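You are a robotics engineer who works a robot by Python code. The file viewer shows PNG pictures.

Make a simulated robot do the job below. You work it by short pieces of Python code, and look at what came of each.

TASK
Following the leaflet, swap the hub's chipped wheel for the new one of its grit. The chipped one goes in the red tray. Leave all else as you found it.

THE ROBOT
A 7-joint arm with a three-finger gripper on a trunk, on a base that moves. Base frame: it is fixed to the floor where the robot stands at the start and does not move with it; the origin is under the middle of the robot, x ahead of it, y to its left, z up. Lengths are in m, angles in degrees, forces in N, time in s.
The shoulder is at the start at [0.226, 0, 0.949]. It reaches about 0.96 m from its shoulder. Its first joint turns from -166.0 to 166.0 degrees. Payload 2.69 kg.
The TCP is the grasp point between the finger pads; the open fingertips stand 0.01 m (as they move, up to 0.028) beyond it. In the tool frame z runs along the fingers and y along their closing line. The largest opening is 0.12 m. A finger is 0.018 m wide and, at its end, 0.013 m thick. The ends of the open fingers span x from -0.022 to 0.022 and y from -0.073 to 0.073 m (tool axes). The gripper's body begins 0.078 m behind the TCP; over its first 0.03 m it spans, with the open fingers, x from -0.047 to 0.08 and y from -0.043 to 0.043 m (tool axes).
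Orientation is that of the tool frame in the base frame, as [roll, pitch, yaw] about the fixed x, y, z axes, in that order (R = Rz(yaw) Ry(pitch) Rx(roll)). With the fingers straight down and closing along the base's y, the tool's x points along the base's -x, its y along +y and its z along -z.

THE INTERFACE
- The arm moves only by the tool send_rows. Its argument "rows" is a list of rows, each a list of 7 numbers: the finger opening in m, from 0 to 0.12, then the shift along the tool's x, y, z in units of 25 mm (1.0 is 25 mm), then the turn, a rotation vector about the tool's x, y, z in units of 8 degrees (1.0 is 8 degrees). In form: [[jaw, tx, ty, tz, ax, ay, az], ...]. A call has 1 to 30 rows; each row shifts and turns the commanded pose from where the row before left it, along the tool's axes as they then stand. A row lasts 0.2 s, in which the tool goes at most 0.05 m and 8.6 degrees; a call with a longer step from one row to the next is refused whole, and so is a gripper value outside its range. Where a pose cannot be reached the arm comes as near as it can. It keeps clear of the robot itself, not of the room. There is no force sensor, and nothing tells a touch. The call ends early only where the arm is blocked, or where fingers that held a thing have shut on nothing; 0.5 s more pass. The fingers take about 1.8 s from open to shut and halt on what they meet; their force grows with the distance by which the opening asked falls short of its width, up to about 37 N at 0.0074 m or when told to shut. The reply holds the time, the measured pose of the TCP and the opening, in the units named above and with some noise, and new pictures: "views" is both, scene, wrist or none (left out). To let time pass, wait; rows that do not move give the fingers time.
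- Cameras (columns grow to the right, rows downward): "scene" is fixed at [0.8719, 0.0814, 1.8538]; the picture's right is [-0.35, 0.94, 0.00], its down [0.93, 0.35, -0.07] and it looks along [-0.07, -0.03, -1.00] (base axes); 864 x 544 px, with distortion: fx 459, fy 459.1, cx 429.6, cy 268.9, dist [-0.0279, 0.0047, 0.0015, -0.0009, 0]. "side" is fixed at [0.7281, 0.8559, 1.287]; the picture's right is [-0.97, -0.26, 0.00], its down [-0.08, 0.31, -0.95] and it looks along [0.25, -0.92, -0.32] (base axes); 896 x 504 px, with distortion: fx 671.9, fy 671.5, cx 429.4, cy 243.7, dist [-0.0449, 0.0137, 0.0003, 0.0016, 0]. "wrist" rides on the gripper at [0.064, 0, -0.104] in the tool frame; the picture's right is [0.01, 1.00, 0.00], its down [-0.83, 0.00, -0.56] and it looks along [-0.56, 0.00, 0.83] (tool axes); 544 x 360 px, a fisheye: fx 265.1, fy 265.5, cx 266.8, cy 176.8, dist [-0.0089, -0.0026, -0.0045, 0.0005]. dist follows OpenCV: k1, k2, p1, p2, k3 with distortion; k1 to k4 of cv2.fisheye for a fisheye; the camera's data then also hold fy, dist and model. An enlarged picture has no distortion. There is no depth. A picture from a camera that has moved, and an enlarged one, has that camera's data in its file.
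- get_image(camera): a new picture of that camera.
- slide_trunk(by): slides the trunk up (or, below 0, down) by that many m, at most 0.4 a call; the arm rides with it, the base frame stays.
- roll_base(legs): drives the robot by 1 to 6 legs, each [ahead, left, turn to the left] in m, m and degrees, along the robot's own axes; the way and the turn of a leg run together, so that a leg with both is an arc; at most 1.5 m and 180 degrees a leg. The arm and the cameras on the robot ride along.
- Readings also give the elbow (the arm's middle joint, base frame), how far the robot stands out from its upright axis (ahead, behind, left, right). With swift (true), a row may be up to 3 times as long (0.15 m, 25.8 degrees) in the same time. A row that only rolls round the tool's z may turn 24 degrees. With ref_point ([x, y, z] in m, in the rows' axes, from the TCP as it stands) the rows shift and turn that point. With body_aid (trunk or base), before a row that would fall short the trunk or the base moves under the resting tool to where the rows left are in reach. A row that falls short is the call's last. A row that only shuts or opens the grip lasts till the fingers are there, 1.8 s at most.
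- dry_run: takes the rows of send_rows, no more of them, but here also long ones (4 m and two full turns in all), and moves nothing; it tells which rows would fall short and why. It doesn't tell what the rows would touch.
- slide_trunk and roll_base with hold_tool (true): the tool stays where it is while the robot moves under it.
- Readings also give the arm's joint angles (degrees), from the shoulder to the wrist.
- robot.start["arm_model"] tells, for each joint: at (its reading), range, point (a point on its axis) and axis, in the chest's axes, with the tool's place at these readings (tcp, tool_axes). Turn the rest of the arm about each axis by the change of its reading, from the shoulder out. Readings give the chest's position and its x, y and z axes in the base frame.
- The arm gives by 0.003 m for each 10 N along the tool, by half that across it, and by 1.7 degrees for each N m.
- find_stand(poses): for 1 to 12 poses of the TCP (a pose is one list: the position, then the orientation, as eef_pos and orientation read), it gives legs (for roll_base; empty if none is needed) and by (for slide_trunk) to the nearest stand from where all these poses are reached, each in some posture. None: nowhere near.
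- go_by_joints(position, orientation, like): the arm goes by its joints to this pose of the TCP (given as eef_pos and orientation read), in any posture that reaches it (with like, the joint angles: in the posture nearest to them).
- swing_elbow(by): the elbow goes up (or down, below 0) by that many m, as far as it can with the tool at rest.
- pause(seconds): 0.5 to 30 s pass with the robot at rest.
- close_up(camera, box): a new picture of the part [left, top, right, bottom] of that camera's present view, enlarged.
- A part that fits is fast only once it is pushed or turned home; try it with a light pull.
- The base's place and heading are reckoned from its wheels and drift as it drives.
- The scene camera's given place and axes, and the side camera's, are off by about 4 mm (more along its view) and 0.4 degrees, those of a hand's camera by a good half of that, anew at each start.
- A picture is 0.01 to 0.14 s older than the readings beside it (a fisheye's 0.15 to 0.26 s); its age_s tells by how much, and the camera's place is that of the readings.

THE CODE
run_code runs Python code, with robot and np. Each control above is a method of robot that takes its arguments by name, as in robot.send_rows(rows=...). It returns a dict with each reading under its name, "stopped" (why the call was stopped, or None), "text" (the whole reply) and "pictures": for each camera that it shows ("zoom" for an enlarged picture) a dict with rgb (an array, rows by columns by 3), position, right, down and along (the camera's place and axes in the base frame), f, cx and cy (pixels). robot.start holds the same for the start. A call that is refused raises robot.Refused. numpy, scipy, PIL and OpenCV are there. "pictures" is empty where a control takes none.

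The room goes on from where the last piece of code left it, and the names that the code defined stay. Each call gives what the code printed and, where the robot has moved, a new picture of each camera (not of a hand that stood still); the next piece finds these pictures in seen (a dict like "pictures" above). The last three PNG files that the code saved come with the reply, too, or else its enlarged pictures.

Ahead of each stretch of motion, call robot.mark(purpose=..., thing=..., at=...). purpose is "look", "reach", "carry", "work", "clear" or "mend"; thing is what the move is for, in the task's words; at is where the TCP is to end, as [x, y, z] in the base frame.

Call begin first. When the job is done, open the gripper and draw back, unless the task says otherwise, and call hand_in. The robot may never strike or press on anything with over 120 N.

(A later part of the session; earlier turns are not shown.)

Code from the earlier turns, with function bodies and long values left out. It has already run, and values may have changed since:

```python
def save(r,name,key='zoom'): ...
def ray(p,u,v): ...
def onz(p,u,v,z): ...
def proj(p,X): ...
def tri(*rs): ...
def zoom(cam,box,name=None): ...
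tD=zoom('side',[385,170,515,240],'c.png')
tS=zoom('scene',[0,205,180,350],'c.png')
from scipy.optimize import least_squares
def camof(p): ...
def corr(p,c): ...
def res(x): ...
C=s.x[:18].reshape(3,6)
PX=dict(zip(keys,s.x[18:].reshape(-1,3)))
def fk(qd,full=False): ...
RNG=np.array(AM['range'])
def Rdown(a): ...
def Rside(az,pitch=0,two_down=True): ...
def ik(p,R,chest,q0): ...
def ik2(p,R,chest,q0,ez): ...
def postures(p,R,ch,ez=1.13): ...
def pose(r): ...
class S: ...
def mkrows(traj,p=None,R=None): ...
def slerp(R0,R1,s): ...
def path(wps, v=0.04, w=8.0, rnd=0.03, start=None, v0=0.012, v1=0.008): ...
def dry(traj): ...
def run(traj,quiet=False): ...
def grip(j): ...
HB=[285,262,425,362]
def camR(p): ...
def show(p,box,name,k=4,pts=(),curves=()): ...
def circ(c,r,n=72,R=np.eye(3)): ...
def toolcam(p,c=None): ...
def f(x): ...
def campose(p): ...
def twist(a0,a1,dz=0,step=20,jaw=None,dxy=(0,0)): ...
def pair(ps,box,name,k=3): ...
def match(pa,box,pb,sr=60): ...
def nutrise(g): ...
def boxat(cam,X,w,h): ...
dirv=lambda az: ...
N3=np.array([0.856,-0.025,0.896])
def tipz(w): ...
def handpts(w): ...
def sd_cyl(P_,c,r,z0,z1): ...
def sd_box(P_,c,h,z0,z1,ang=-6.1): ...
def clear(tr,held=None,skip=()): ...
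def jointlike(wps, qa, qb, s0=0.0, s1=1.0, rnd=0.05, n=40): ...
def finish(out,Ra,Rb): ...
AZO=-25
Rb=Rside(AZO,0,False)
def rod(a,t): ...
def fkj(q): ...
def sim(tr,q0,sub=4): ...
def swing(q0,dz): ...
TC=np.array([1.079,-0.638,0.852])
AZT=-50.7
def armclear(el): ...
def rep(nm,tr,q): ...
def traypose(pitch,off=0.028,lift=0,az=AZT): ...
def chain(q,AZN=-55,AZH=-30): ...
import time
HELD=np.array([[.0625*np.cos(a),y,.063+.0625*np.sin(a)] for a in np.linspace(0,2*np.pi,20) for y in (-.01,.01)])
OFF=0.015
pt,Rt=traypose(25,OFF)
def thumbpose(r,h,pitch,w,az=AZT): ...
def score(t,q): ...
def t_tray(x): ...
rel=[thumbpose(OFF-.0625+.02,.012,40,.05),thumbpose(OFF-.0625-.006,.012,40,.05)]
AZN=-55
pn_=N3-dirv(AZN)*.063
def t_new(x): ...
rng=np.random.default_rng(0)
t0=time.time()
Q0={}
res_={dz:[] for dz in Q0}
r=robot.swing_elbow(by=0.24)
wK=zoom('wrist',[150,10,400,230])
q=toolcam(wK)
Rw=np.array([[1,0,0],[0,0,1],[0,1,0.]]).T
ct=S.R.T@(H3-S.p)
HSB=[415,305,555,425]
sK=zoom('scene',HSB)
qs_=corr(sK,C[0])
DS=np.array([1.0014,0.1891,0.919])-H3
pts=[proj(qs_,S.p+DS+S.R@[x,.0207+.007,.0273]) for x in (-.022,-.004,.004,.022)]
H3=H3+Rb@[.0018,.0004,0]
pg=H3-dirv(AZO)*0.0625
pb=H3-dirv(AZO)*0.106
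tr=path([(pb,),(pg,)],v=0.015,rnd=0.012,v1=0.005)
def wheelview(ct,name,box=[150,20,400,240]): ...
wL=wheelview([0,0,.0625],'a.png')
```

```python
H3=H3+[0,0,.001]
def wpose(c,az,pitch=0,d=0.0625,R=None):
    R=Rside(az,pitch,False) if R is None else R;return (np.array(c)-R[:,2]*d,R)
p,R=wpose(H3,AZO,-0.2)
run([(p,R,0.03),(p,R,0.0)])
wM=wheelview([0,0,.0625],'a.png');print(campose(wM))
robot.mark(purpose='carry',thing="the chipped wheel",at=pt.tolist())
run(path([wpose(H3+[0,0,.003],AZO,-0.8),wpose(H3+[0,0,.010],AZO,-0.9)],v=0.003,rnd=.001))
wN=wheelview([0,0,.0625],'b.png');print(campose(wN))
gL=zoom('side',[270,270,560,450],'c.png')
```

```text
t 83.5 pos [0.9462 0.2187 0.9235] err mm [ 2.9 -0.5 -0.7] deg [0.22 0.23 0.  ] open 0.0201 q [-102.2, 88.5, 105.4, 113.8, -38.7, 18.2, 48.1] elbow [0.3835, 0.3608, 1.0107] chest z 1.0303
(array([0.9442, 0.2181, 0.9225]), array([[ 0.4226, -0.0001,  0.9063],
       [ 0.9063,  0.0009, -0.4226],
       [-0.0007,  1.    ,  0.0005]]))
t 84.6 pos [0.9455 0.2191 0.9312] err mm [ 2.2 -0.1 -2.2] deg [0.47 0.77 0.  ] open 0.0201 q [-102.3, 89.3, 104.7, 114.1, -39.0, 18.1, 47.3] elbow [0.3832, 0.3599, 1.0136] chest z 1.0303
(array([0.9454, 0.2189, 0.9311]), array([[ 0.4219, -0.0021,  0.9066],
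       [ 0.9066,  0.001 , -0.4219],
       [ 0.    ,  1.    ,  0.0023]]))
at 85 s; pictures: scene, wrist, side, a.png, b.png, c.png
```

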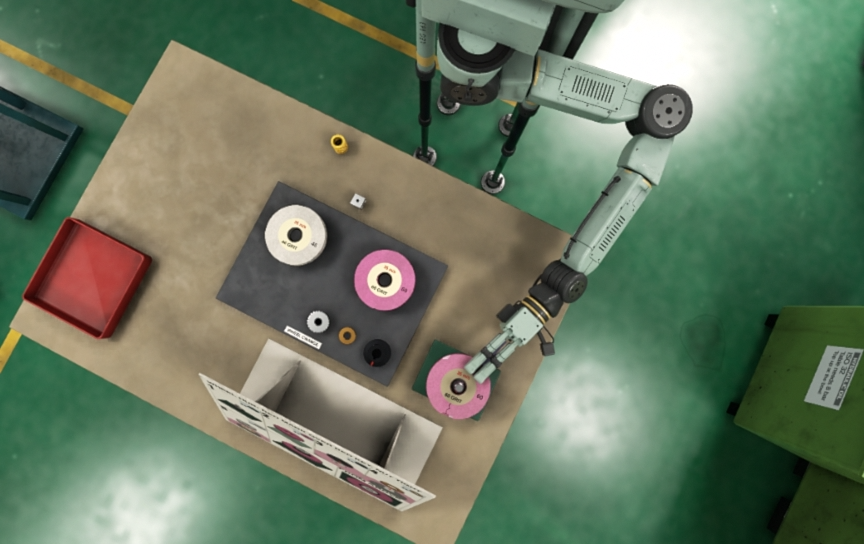

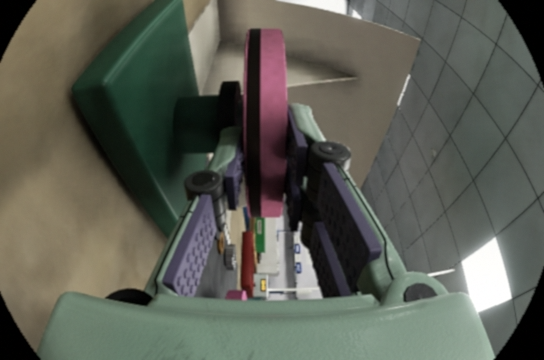

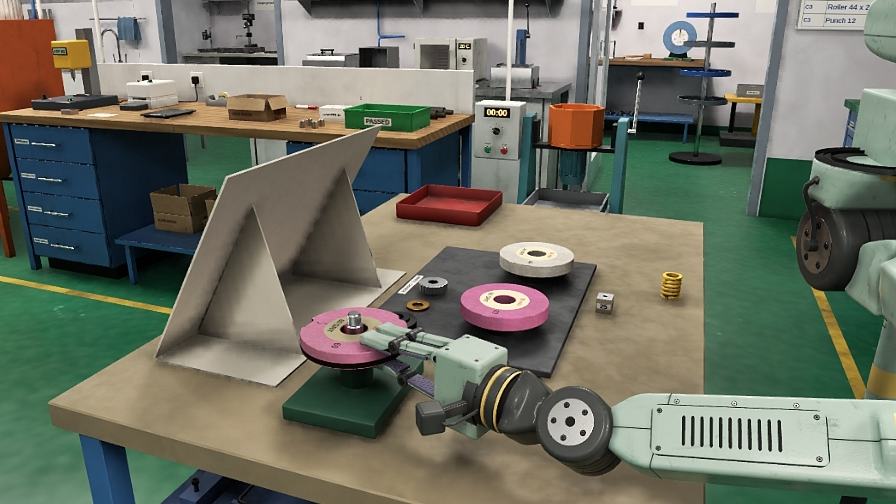

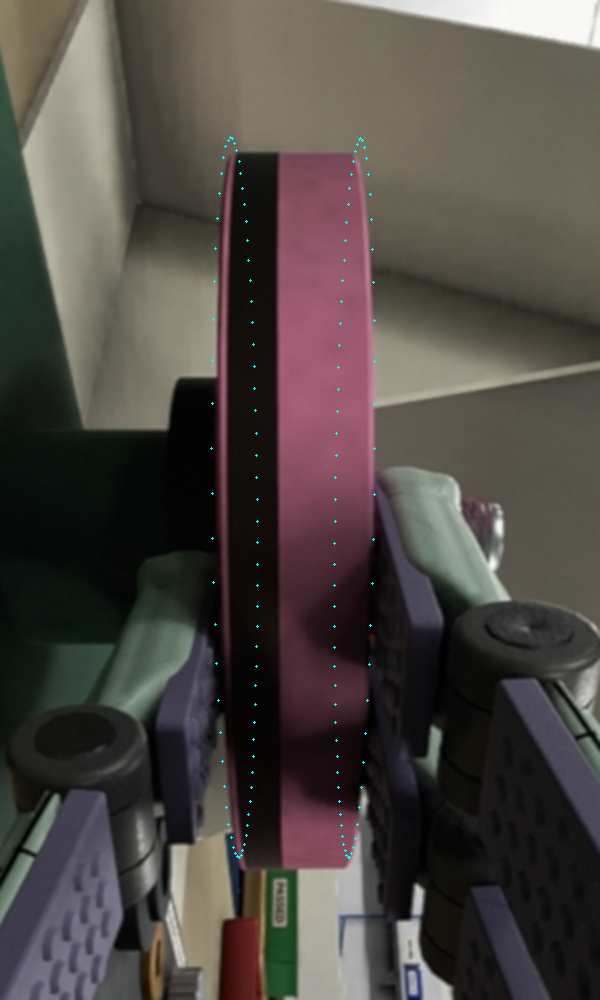

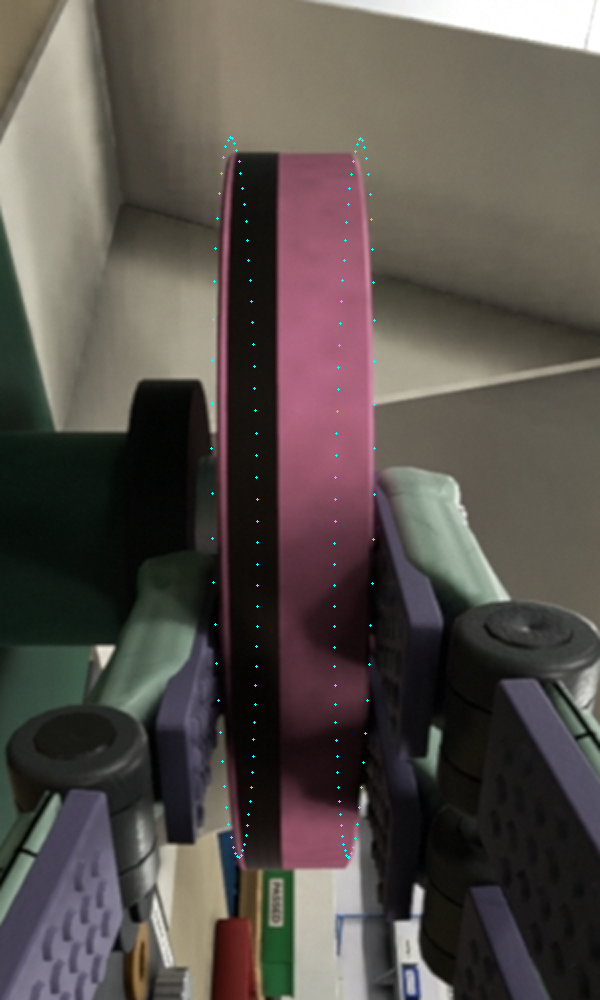

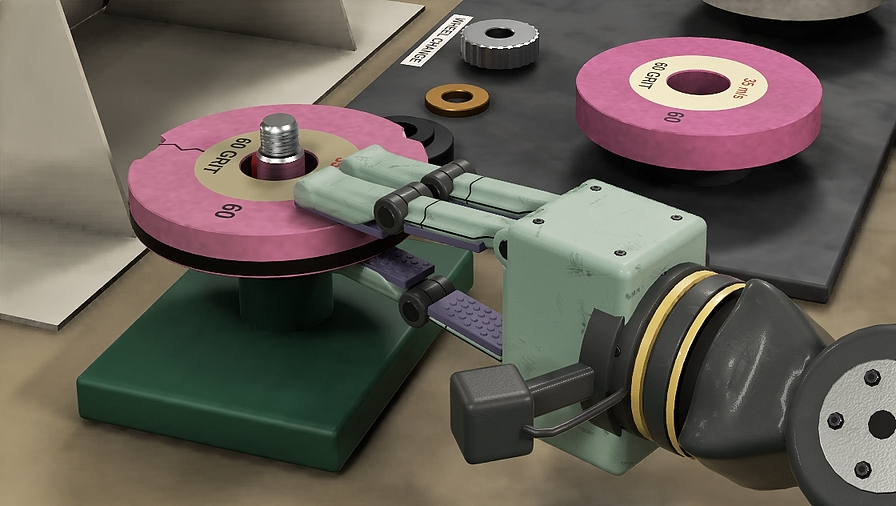

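```python
sOld=zoom('scene',[415,350,505,420]);gOld=zoom('side',HB)
def t_tray(x): return path([(S.p+[0,0,.072],),([x[0],.06,1.012],Rside(x[1],x[2],False)),([x[3],-.3,1.0],Rside(x[4],x[5],False)),(pt+[0,0,.07],Rt),(pt+[0,0,.04],)],rnd=[.02,.1,.15,.03],v0=0.004)
qn=np.array(S.last['joint angles']);t0=time.time();rs=[]
while time.time()-t0<25:
    x=rng.uniform([.87,-55,0,.9,-78,0],[.92,-30,12,.96,-45,25]);t=t_tray(x)
    c,qe=score(t,qn);rs.append((c,x,qe))
rs.sort(key=lambda a:a[0])
for c,x,qe in rs[:4]:
    t=t_tray(x);print(round(c),x.round(2),clear(t,HELD,('old',)));q=rep('tray',t,qn);rep('rel',path([(pt,)]+rel,start=t[-1]),q)
tr=t_tray(rs[0][1]);print(dry(tr))
qs,el=sim(tr,qn)
for q,e,t in list(zip(qs,el,tr))[::2]: print(q.round(0),e.ravel().round(2),t[0].round(3))
```

```text
43 [  0.92 -41.26   1.19   0.95 -63.81  15.88] {'table': (0.027, 0), 'spindle': (0.023, 2), 'seat': (0.008, 0), 'plate': (0.04, 0), 'leaflet': (0.025, 15), 'tray': (0.008, 29)}
   tray 30 [ 15.  98. 102.  56. -64. -27.  45.] elbow [ 0.76 -0.12  1.08] arm axis clear (0.084, 'table', 0) limit 17.0 4 maxstep 10.0 min|j6| 1.0
   rel 7 [ 16.  98. 102.  53. -82. -39.  62.] elbow [ 0.76 -0.13  1.07] arm axis clear (0.137, 'white', 1) limit 26.0 2 maxstep 9.0 min|j6| 26.0
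43 [  0.91 -41.03   0.3    0.92 -77.72   7.73] {'table': (0.028, 0), 'spindle': (0.023, 2), 'seat': (0.008, 0), 'plate': (0.04, 0), 'leaflet': (0.044, 4), 'tray': (0.008, 29)}
   tray 30 [ 16. 102. 108.  56. -67. -24.  42.] elbow [ 0.76 -0.13  1.09] arm axis clear (0.084, 'table', 0) limit 16.0 4 maxstep 10.0 min|j6| 1.0
   rel 7 [ 17. 100. 107.  53. -87. -36.  61.] elbow [ 0.76 -0.14  1.08] arm axis clear (0.143, 'white', 1) limit 24.0 2 maxstep 10.0 min|j6| 23.0
43 [  0.92 -37.08   0.92   0.96 -65.03  15.71] {'table': (0.027, 0), 'spindle': (0.023, 2), 'seat': (0.008, 0), 'plate': (0.04, 0), 'leaflet': (0.022, 15), 'tray': (0.008, 29)}
   tray 30 [ 15.  98. 102.  56. -64. -27.  45.] elbow [ 0.76 -0.12  1.08] arm axis clear (0.084, 'table', 0) limit 14.0 4 maxstep 9.0 min|j6| 1.0
   rel 7 [ 16.  98. 102.  53. -82. -39.  62.] elbow [ 0.76 -0.13  1.07] arm axis clear (0.136, 'white', 1) limit 26.0 2 maxstep 9.0 min|j6| 26.0
43 [  0.91 -37.62   5.26   0.95 -67.32  15.58] {'table': (0.027, 0), 'spindle': (0.023, 2), 'seat': (0.008, 0), 'plate': (0.04, 0), 'leaflet': (0.032, 15), 'tray': (0.008, 29)}
   tray 30 [ 15. 100. 106.  56. -66. -25.  43.] elbow [ 0.76 -0.13  1.09] arm axis clear (0.084, 'table', 0) limit 14.0 4 maxstep 9.0 min|j6| 1.0
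   rel 7 [ 17.  99. 105.  53. -85. -37.  61.] elbow [ 0.76 -0.13  1.08] arm axis clear (0.141, 'white', 1) limit 25.0 2 maxstep 10.0 min|j6| 24.0
every row is in reach
[-103.   89.  104.  115.  -39.   18.   47.] [0.38 0.36 1.02 0.73 0.32 0.93] [0.943 0.219 0.938]
[-103.   91.  103.  115.  -40.   18.   46.] [0.38 0.36 1.03 0.73 0.32 0.95] [0.943 0.219 0.955]
[-104.   95.  100.  116.  -42.   17.   43.] [0.38 0.36 1.06 0.73 0.32 0.99] [0.943 0.218 0.993]
[-102.   98.   98.  122.  -43.   17.   41.] [0.39 0.36 1.08 0.73 0.28 1.01] [0.934 0.154 1.008]
[-98.  99.  97. 127. -43.  15.  41.] [0.41 0.36 1.08 0.74 0.23 1.02] [0.925 0.077 1.01 ]
[-91.  99.  95. 130. -44.   9.  42.] [0.46 0.36 1.08 0.76 0.17 1.02] [0.926 0.    1.01 ]
[-81.  98.  93. 130. -45.   1.  41.] [0.52 0.35 1.08 0.78 0.1  1.04] [ 0.932 -0.077  1.007]
[-69.  99.  92. 128. -46.  -5.  40.] [0.59 0.32 1.08 0.8  0.03 1.05] [ 0.938 -0.154  1.005]
[-57. 100.  91. 124. -47. -11.  39.] [ 0.65  0.28  1.09  0.83 -0.04  1.05] [ 0.948 -0.231  1.002]
[-44. 100.  91. 117. -48. -16.  37.] [ 0.71  0.22  1.09  0.85 -0.11  1.06] [ 0.962 -0.307  0.999]
[-31. 101.  92. 108. -49. -21.  36.] [ 0.75  0.15  1.1   0.87 -0.19  1.07] [ 0.981 -0.382  0.996]
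[-18. 101.  94.  96. -50. -25.  35.] [ 0.78  0.07  1.1   0.89 -0.27  1.07] [ 1.004 -0.455  0.992]
[ -4. 102.  97.  81. -55. -27.  36.] [ 0.78 -0.01  1.1   0.9  -0.35  1.08] [ 1.03  -0.528  0.988]
[ 10. 101. 100.  63. -64. -28.  44.] [ 0.77 -0.1   1.1   0.92 -0.43  1.08] [ 1.052 -0.593  0.985]
[ 15.  99. 101.  56. -65. -27.  47.] [ 0.76 -0.12  1.08  0.92 -0.45  1.06] [ 1.059 -0.613  0.964]
at 85 s; pictures: scene, wrist, side, 187_zoom.png, 188_zoom.png
```

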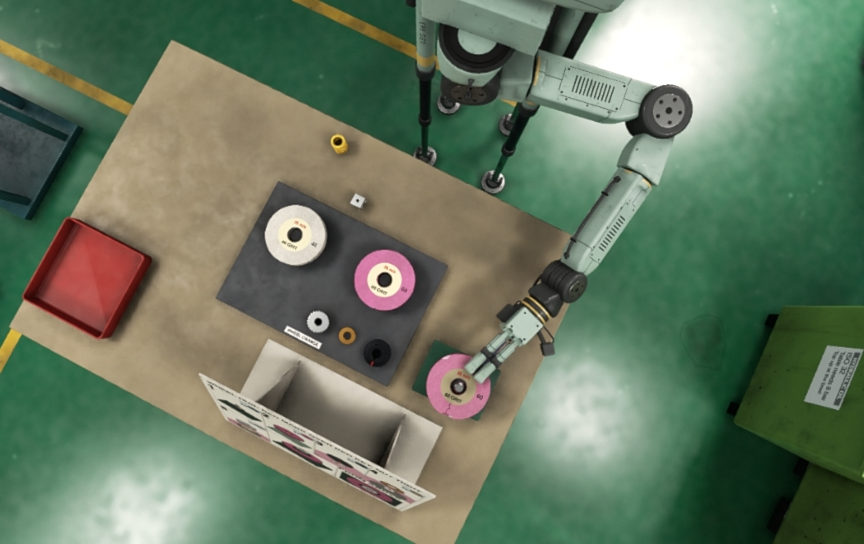

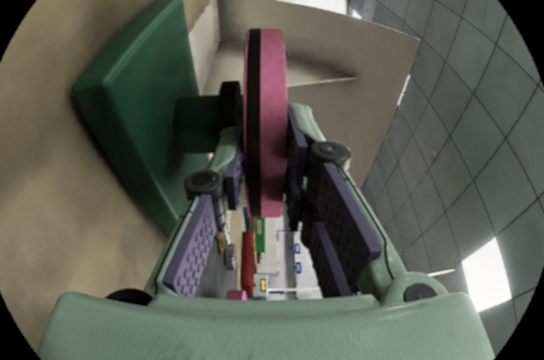

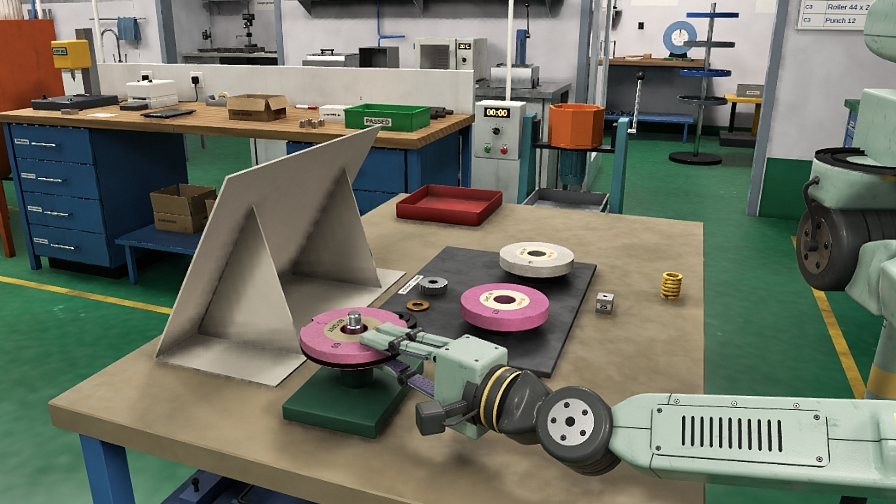

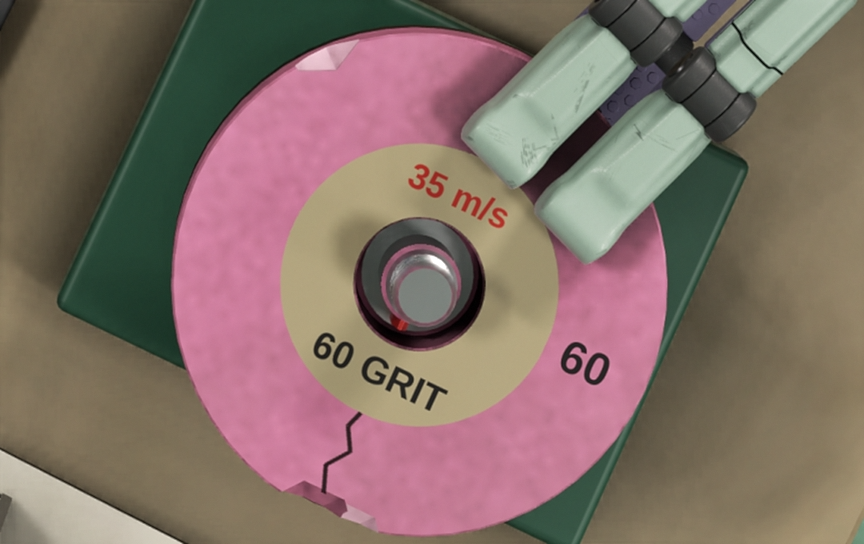

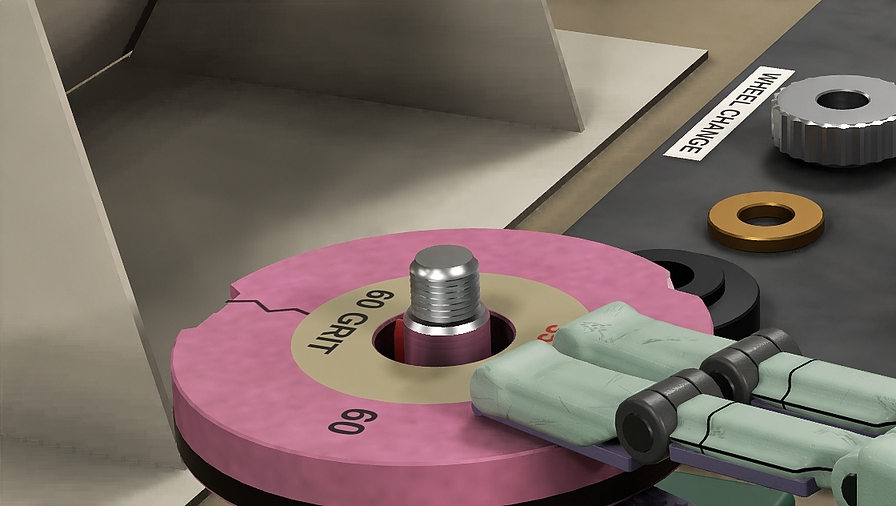

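```python
x=rs[3][1]
tr=path([(S.p+[0,0,.08],),([x[0],.06,1.016],Rside(x[1],x[2],False)),([x[3]-.005,-.3,1.0],Rside(x[4],x[5],False)),(pt+[0,0,.07],Rt),(pt+[0,0,.043],)],rnd=[.02,.1,.15,.03],v0=0.004,v=0.041)
print(clear(tr,HELD,('old',)));rep('tray',tr,qn);d=dry(tr);print(d)
if d.startswith('every'): run(tr)
TSB=[0,205,180,350];TDB=[380,140,530,235]
s1=zoom('scene',TSB,'a.png');g1=zoom('side',TDB,'b.png');wT=zoom('wrist',[60,0,400,300],'c.png');print(campose(wT))
```

```text
{'table': (0.028, 0), 'spindle': (0.023, 1), 'seat': (0.008, 0), 'plate': (0.04, 0), 'leaflet': (0.035, 14), 'tray': (0.011, 28)}
   tray 29 [ 15. 100. 105.  56. -66. -25.  44.] elbow [ 0.76 -0.13  1.09] arm axis clear (0.085, 'table', 0) limit 13.0 4 maxstep 10.0 min|j6| 1.0
every row is in reach
t 91.5 pos [ 1.0609 -0.6139  0.9555] err mm [ 2.2 -0.7 -1.6] deg [ 0.05 -0.22 -0.2 ] open 0.0201 q [15.7, 99.8, 104.2, 54.8, -67.0, -25.5, 46.2] elbow [0.7586, -0.1267, 1.0822] chest z 1.0296
(array([ 1.0605, -0.6141,  0.956 ]), array([[ 0.7758,  0.2652,  0.5726],
       [ 0.631 , -0.3291, -0.7025],
       [ 0.0021,  0.9063, -0.4226]]))
at 92 s; pictures: scene, wrist, side, a.png, b.png, c.png
```

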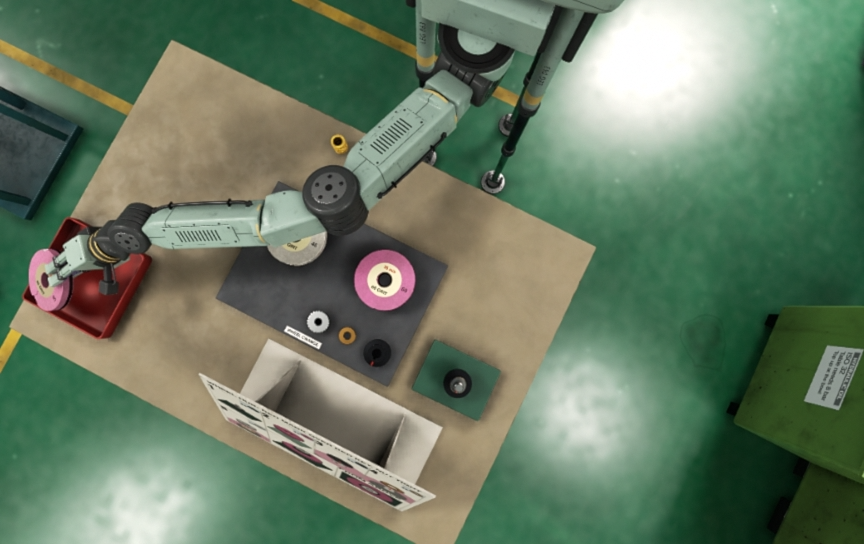

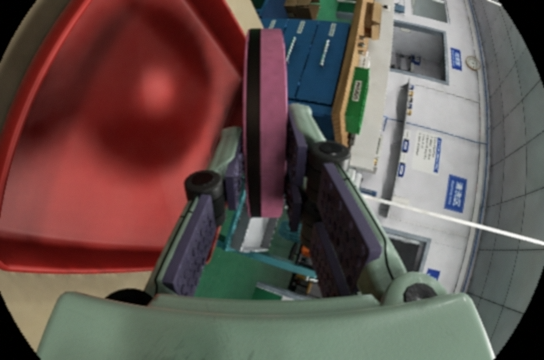

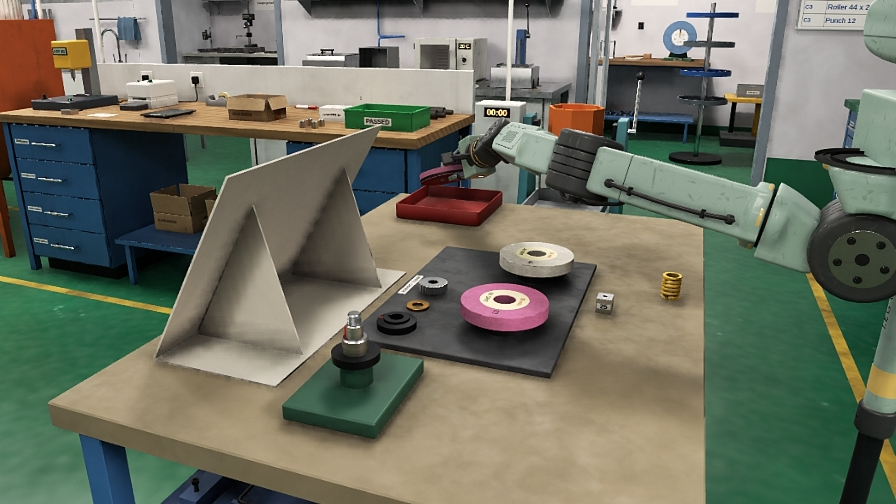

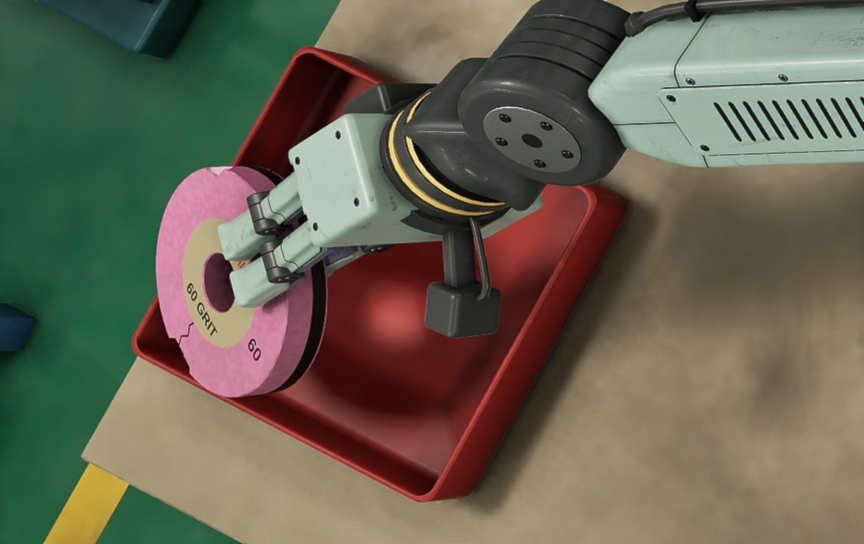

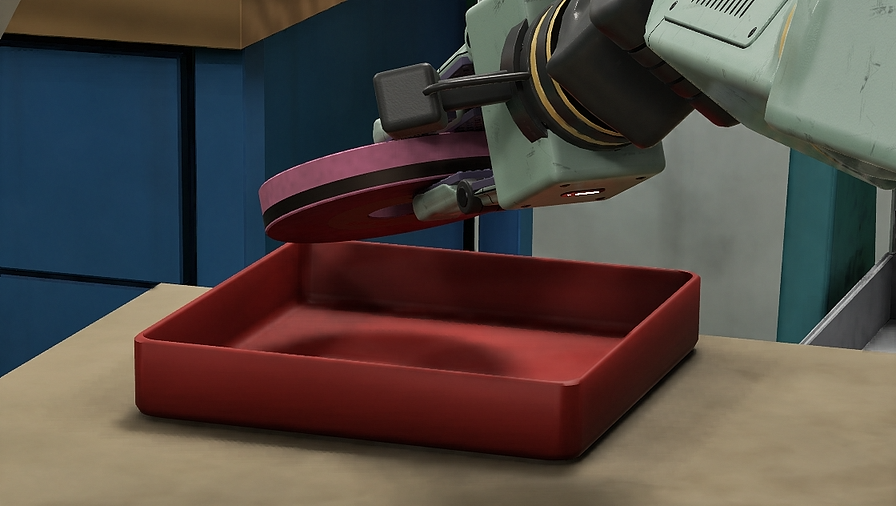

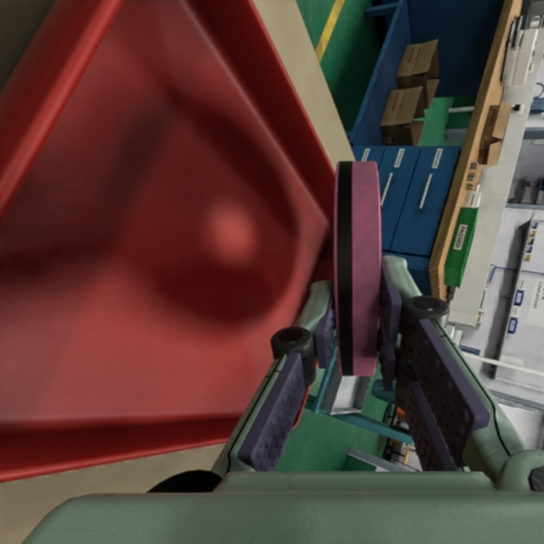

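```python
sBare=zoom('scene',[415,350,505,420]);gBare=zoom('side',[285,285,425,395]);gBareHB=zoom('side',HB)
pm,Rm=campose(wT)
RW=np.array([[1,0,0],[0,0,1],[0,1,0.]]).T
def wheelcurves(p,R,c=(-.002,0,.061)):
    return [p+circ(np.array(c)+[0,y,0],r,R=RW)@R.T for y,r in [(.01,.0625),(-.01,.0625),(.01,.016),(.01,.035)]]
qs_=corr(s1,C[0]);qd=corr(g1,C[1])
ctop=pm+Rm@[-.002,.01,.061]
print(proj(qs_,ctop))
def f(d):
    cv=[proj(qd,c+d) for c in wheelcurves(pm,Rm)]
    return np.r_[proj(qs_,ctop+d)-[220.5,282.5],cv[1][:,1].max()-243,cv[0][:,0].min()-258.5]
s=least_squares(f,np.zeros(3),x_scale=.001);dT=s.x;print(dT,s.fun)
low=min((c+dT)[:,2].min() for c in wheelcurves(pm,Rm));print('lowest',low)
print('floor far corner',tri(ray(corr(tS,C[0]),196,350),ray(corr(tD,C[1]),293,195)),'floor nr',onz(corr(tS,C[0]),345,77,.847))
print('foot nl',tri(ray(corr(tS,C[0]),627,203),ray(corr(tD,C[1]),642,400)),'foot fl',tri(ray(corr(tS,C[0]),466,497),ray(corr(tD,C[1]),84,340)))
tc=np.mean([PX[k] for k in ('tray_fl','tray_nl','tray_nr','tray_fr')],0);print('tray centre cam',tc,'in S',tc-dT+(S.p-pm))
show(s1,(100,120,500,440),'a.png',3,curves=[proj(qs_,c+dT) for c in wheelcurves(pm,Rm)])
show(g1,(200,80,600,380),'b.png',3,curves=[proj(qd,c+dT) for c in wheelcurves(pm,Rm)[:2]])
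pair([gBare],(250,80,650,500),'c.png',2)
```

```text
[233.2794 279.2554]
[ 0.0061 -0.0106 -0.0061] [-0.0868  0.9873  0.0125  0.8175]
lowest 0.8886324722358113
floor far corner (array([ 1.1649, -0.7376,  0.8498]), [3.613390776739531e-05, 3.613390776741176e-05]) floor nr [ 0.984  -0.7238  0.847 ]
foot nl (array([ 0.9943, -0.5352,  0.8453]), [0.00013604041499201515, 0.00013604041499199734]) foot fl (array([ 1.1885, -0.5554,  0.8451]), [0.0007001194282756153, 0.0007001194282756078])
tray centre cam [ 1.0812 -0.6419  0.8783] in S [ 1.0732 -0.6304  0.8856]
at 92 s; pictures: a.png, b.png, c.png
```

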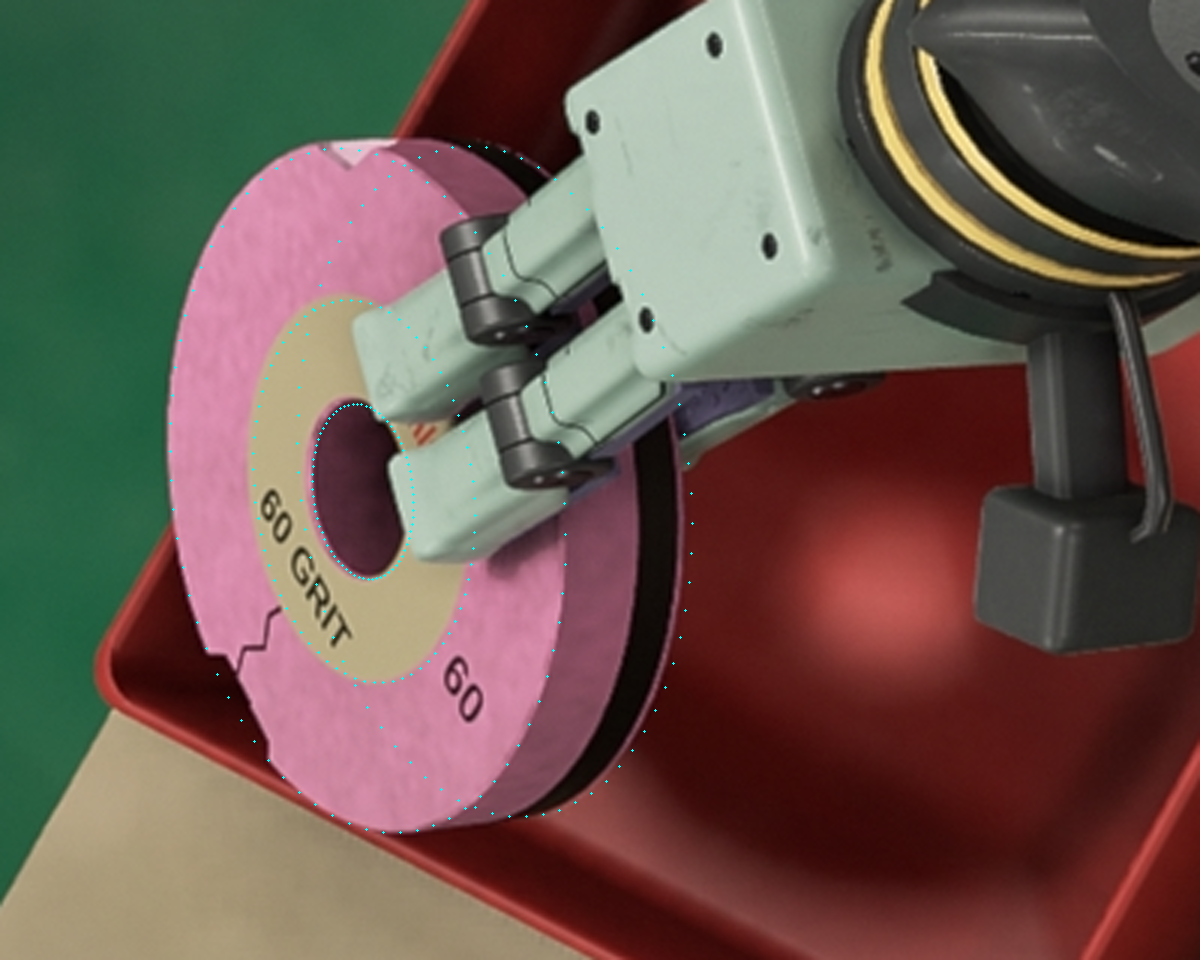

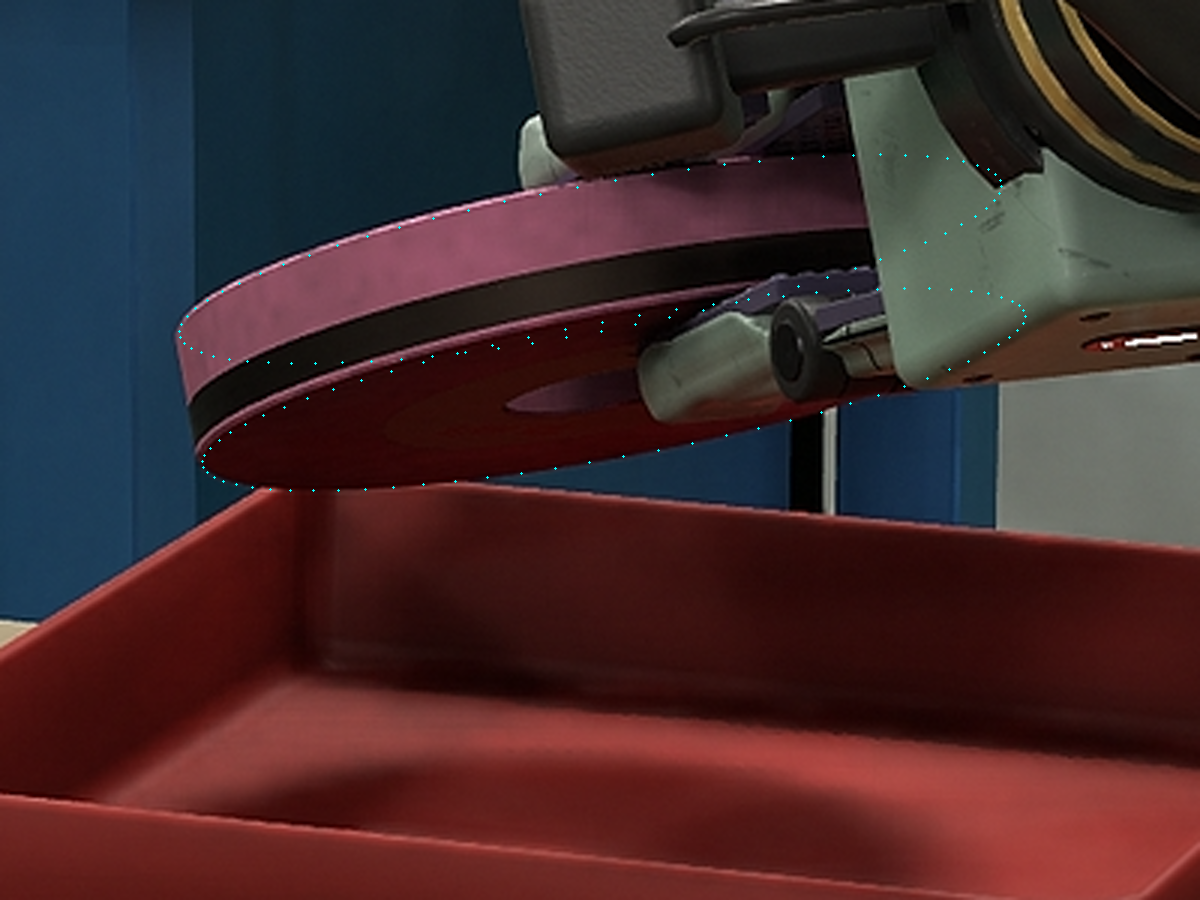

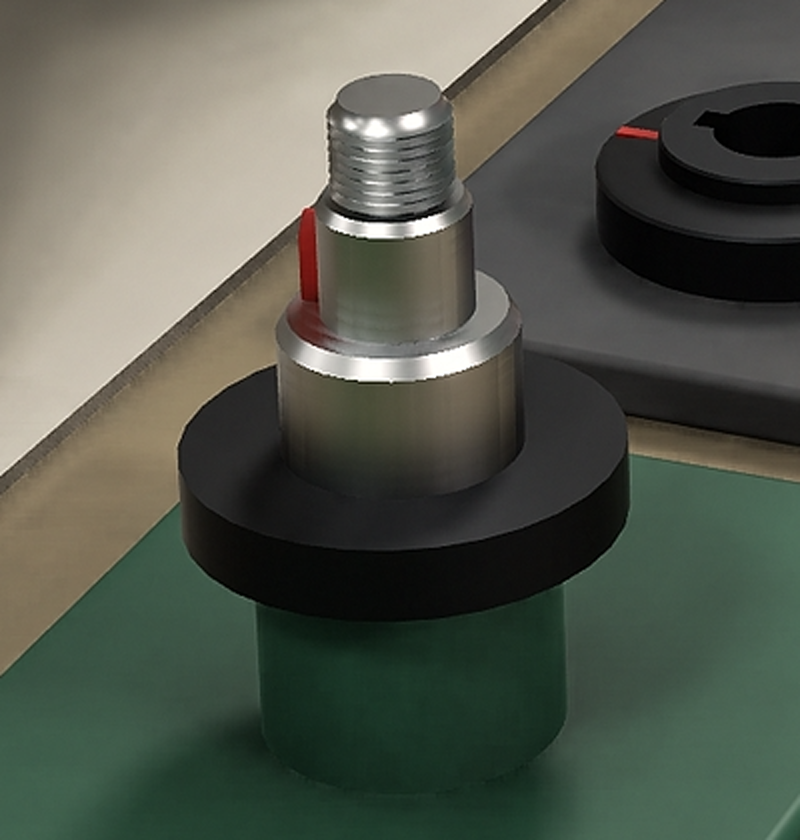

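```python
TC=np.array([1.0732,-0.6304,0.8535])+Rt@[.002,0,0];OFF=0.022
far=TC+dirv(AZT)*(OFF+0.0625);pt=far-Rt@np.array([0,-.01,.1235]);print(pt-S.p)
robot.mark(purpose='carry',thing="the chipped wheel",at=pt.tolist())
run(path([(pt+[0,0,.015],),(pt,)],v=0.012,v1=0.002,rnd=0.012))
g2=zoom('side',TDB);s2=zoom('scene',TSB)
relA=thumbpose(OFF-.036,.0125,40,.05)
tr=[(S.p,S.R,0.026)]+path([(S.p+S.R@[0,.004,0],S.R,0.042),relA],start=(S.p,S.R,.026),v=0.005,w=4,rnd=.002)
rep('rel',tr,S.last['joint angles']);d=dry(tr);print(d)
if d.startswith('every'): run(tr)
g3=zoom('side',TDB);s3=zoom('scene',TSB)
pair([g2,g3],(100,100,750,480),'a.png',1);pair([s2,s3],(100,20,660,520),'b.png',1);wT=zoom('wrist',[60,0,400,300],'c.png')
```

```text
[ 0.0013  0.002  -0.0423]
t 93.2 pos [ 1.0623 -0.6109  0.9159] err mm [2.2 0.3 1.1] deg [-0.18 -0.41 -0.3 ] open 0.0201 q [15.4, 96.7, 106.0, 55.4, -59.7, -22.7, 39.8] elbow [0.7647, -0.1225, 1.0604] chest z 1.0301
   rel 6 [ 25.  96. 101.  36. -91. -39.  75.] elbow [ 0.74 -0.18  1.06] arm axis clear (0.132, 'white', 0) limit 26.0 2 maxstep 11.0 min|j6| 23.0
every row is in reach
t 95.1 pos [ 1.0633 -0.6158  0.9015] err mm [ 0.2 -1.  -0.9] deg [-0.11  0.3  -0.2 ] open 0.0501 q [25.6, 94.8, 99.3, 34.3, -90.5, -39.4, 76.8] elbow [0.7406, -0.1825, 1.0558] chest z 1.0301
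at 95 s; pictures: scene, wrist, side, a.png, b.png, c.png
```

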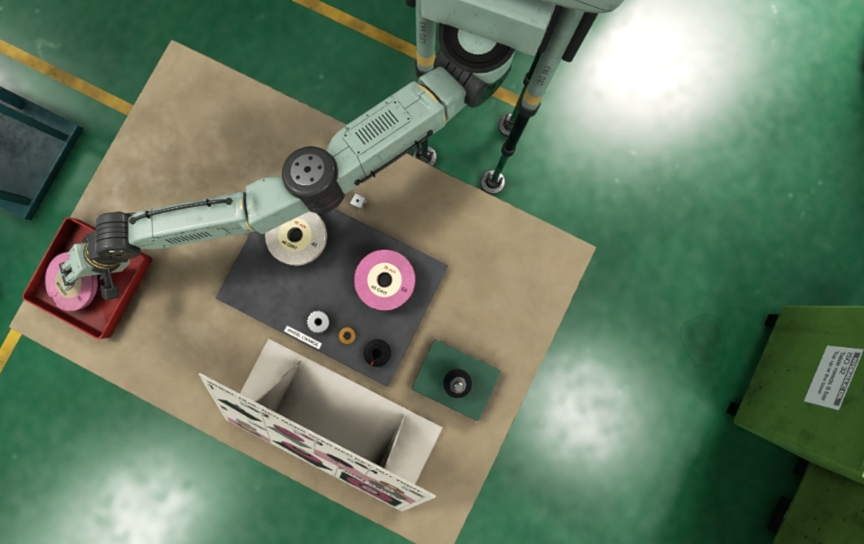

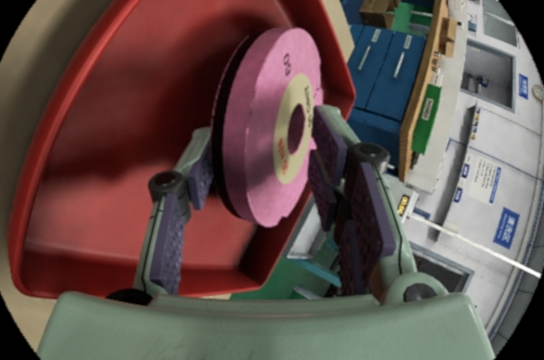

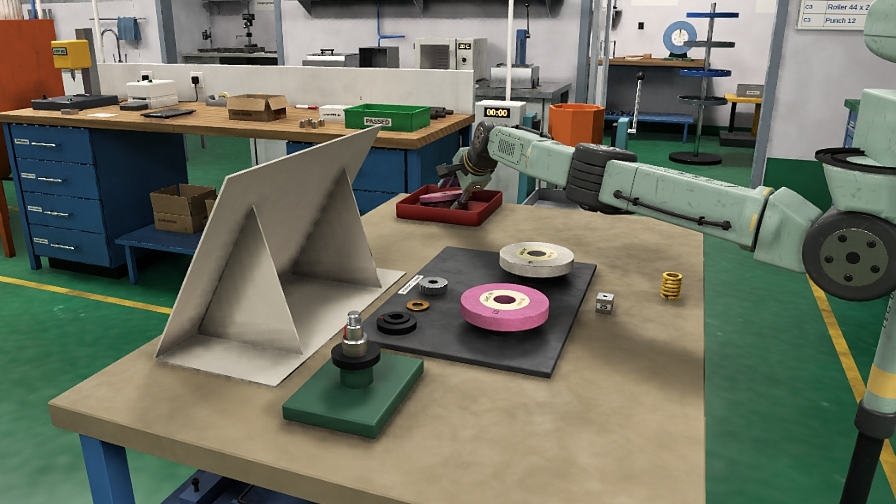

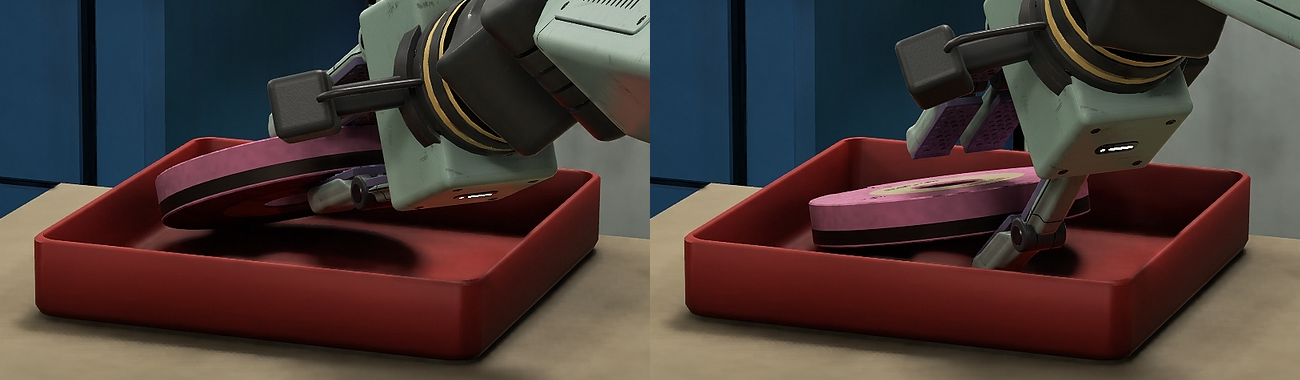

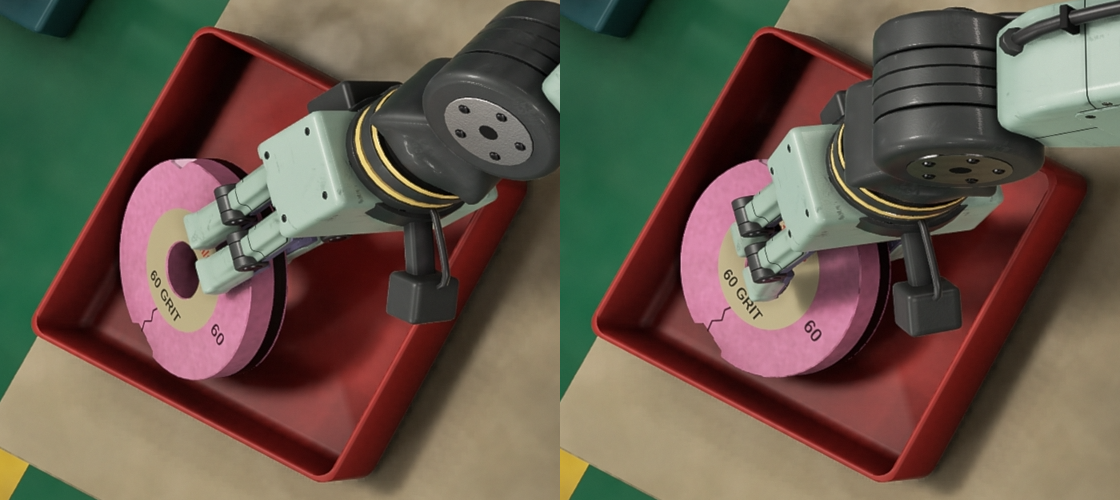

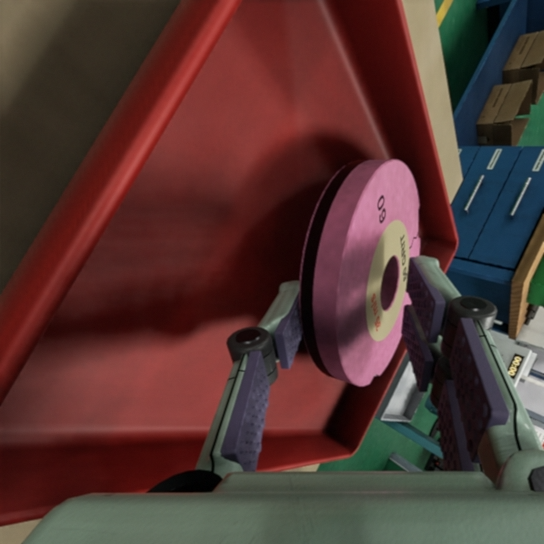

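```python
relB=thumbpose(OFF-.069,.0105,45,.05)
robot.mark(purpose='clear',thing="the chipped wheel",at=relB[0].tolist())
run(path([relB],v=0.004,v0=.004,v1=.004))
g4=zoom('side',TDB);s4=zoom('scene',TSB)
pair([g3,g4],(100,100,750,480),'a.png',1);pair([s3,s4],(100,20,660,520),'b.png',1);wT=zoom('wrist',[130,20,380,250],'c.png')
```

```text
t 97.5 pos [ 1.0449 -0.5934  0.9008] err mm [ 0.7 -1.6  0.2] deg [-0.01 -0.14 -0.1 ] open 0.0496 q [20.8, 98.7, 103.2, 44.5, -92.0, -43.4, 71.1] elbow [0.7471, -0.1579, 1.0789] chest z 1.0285
at 98 s; pictures: scene, wrist, side, a.png, b.png, c.png
```

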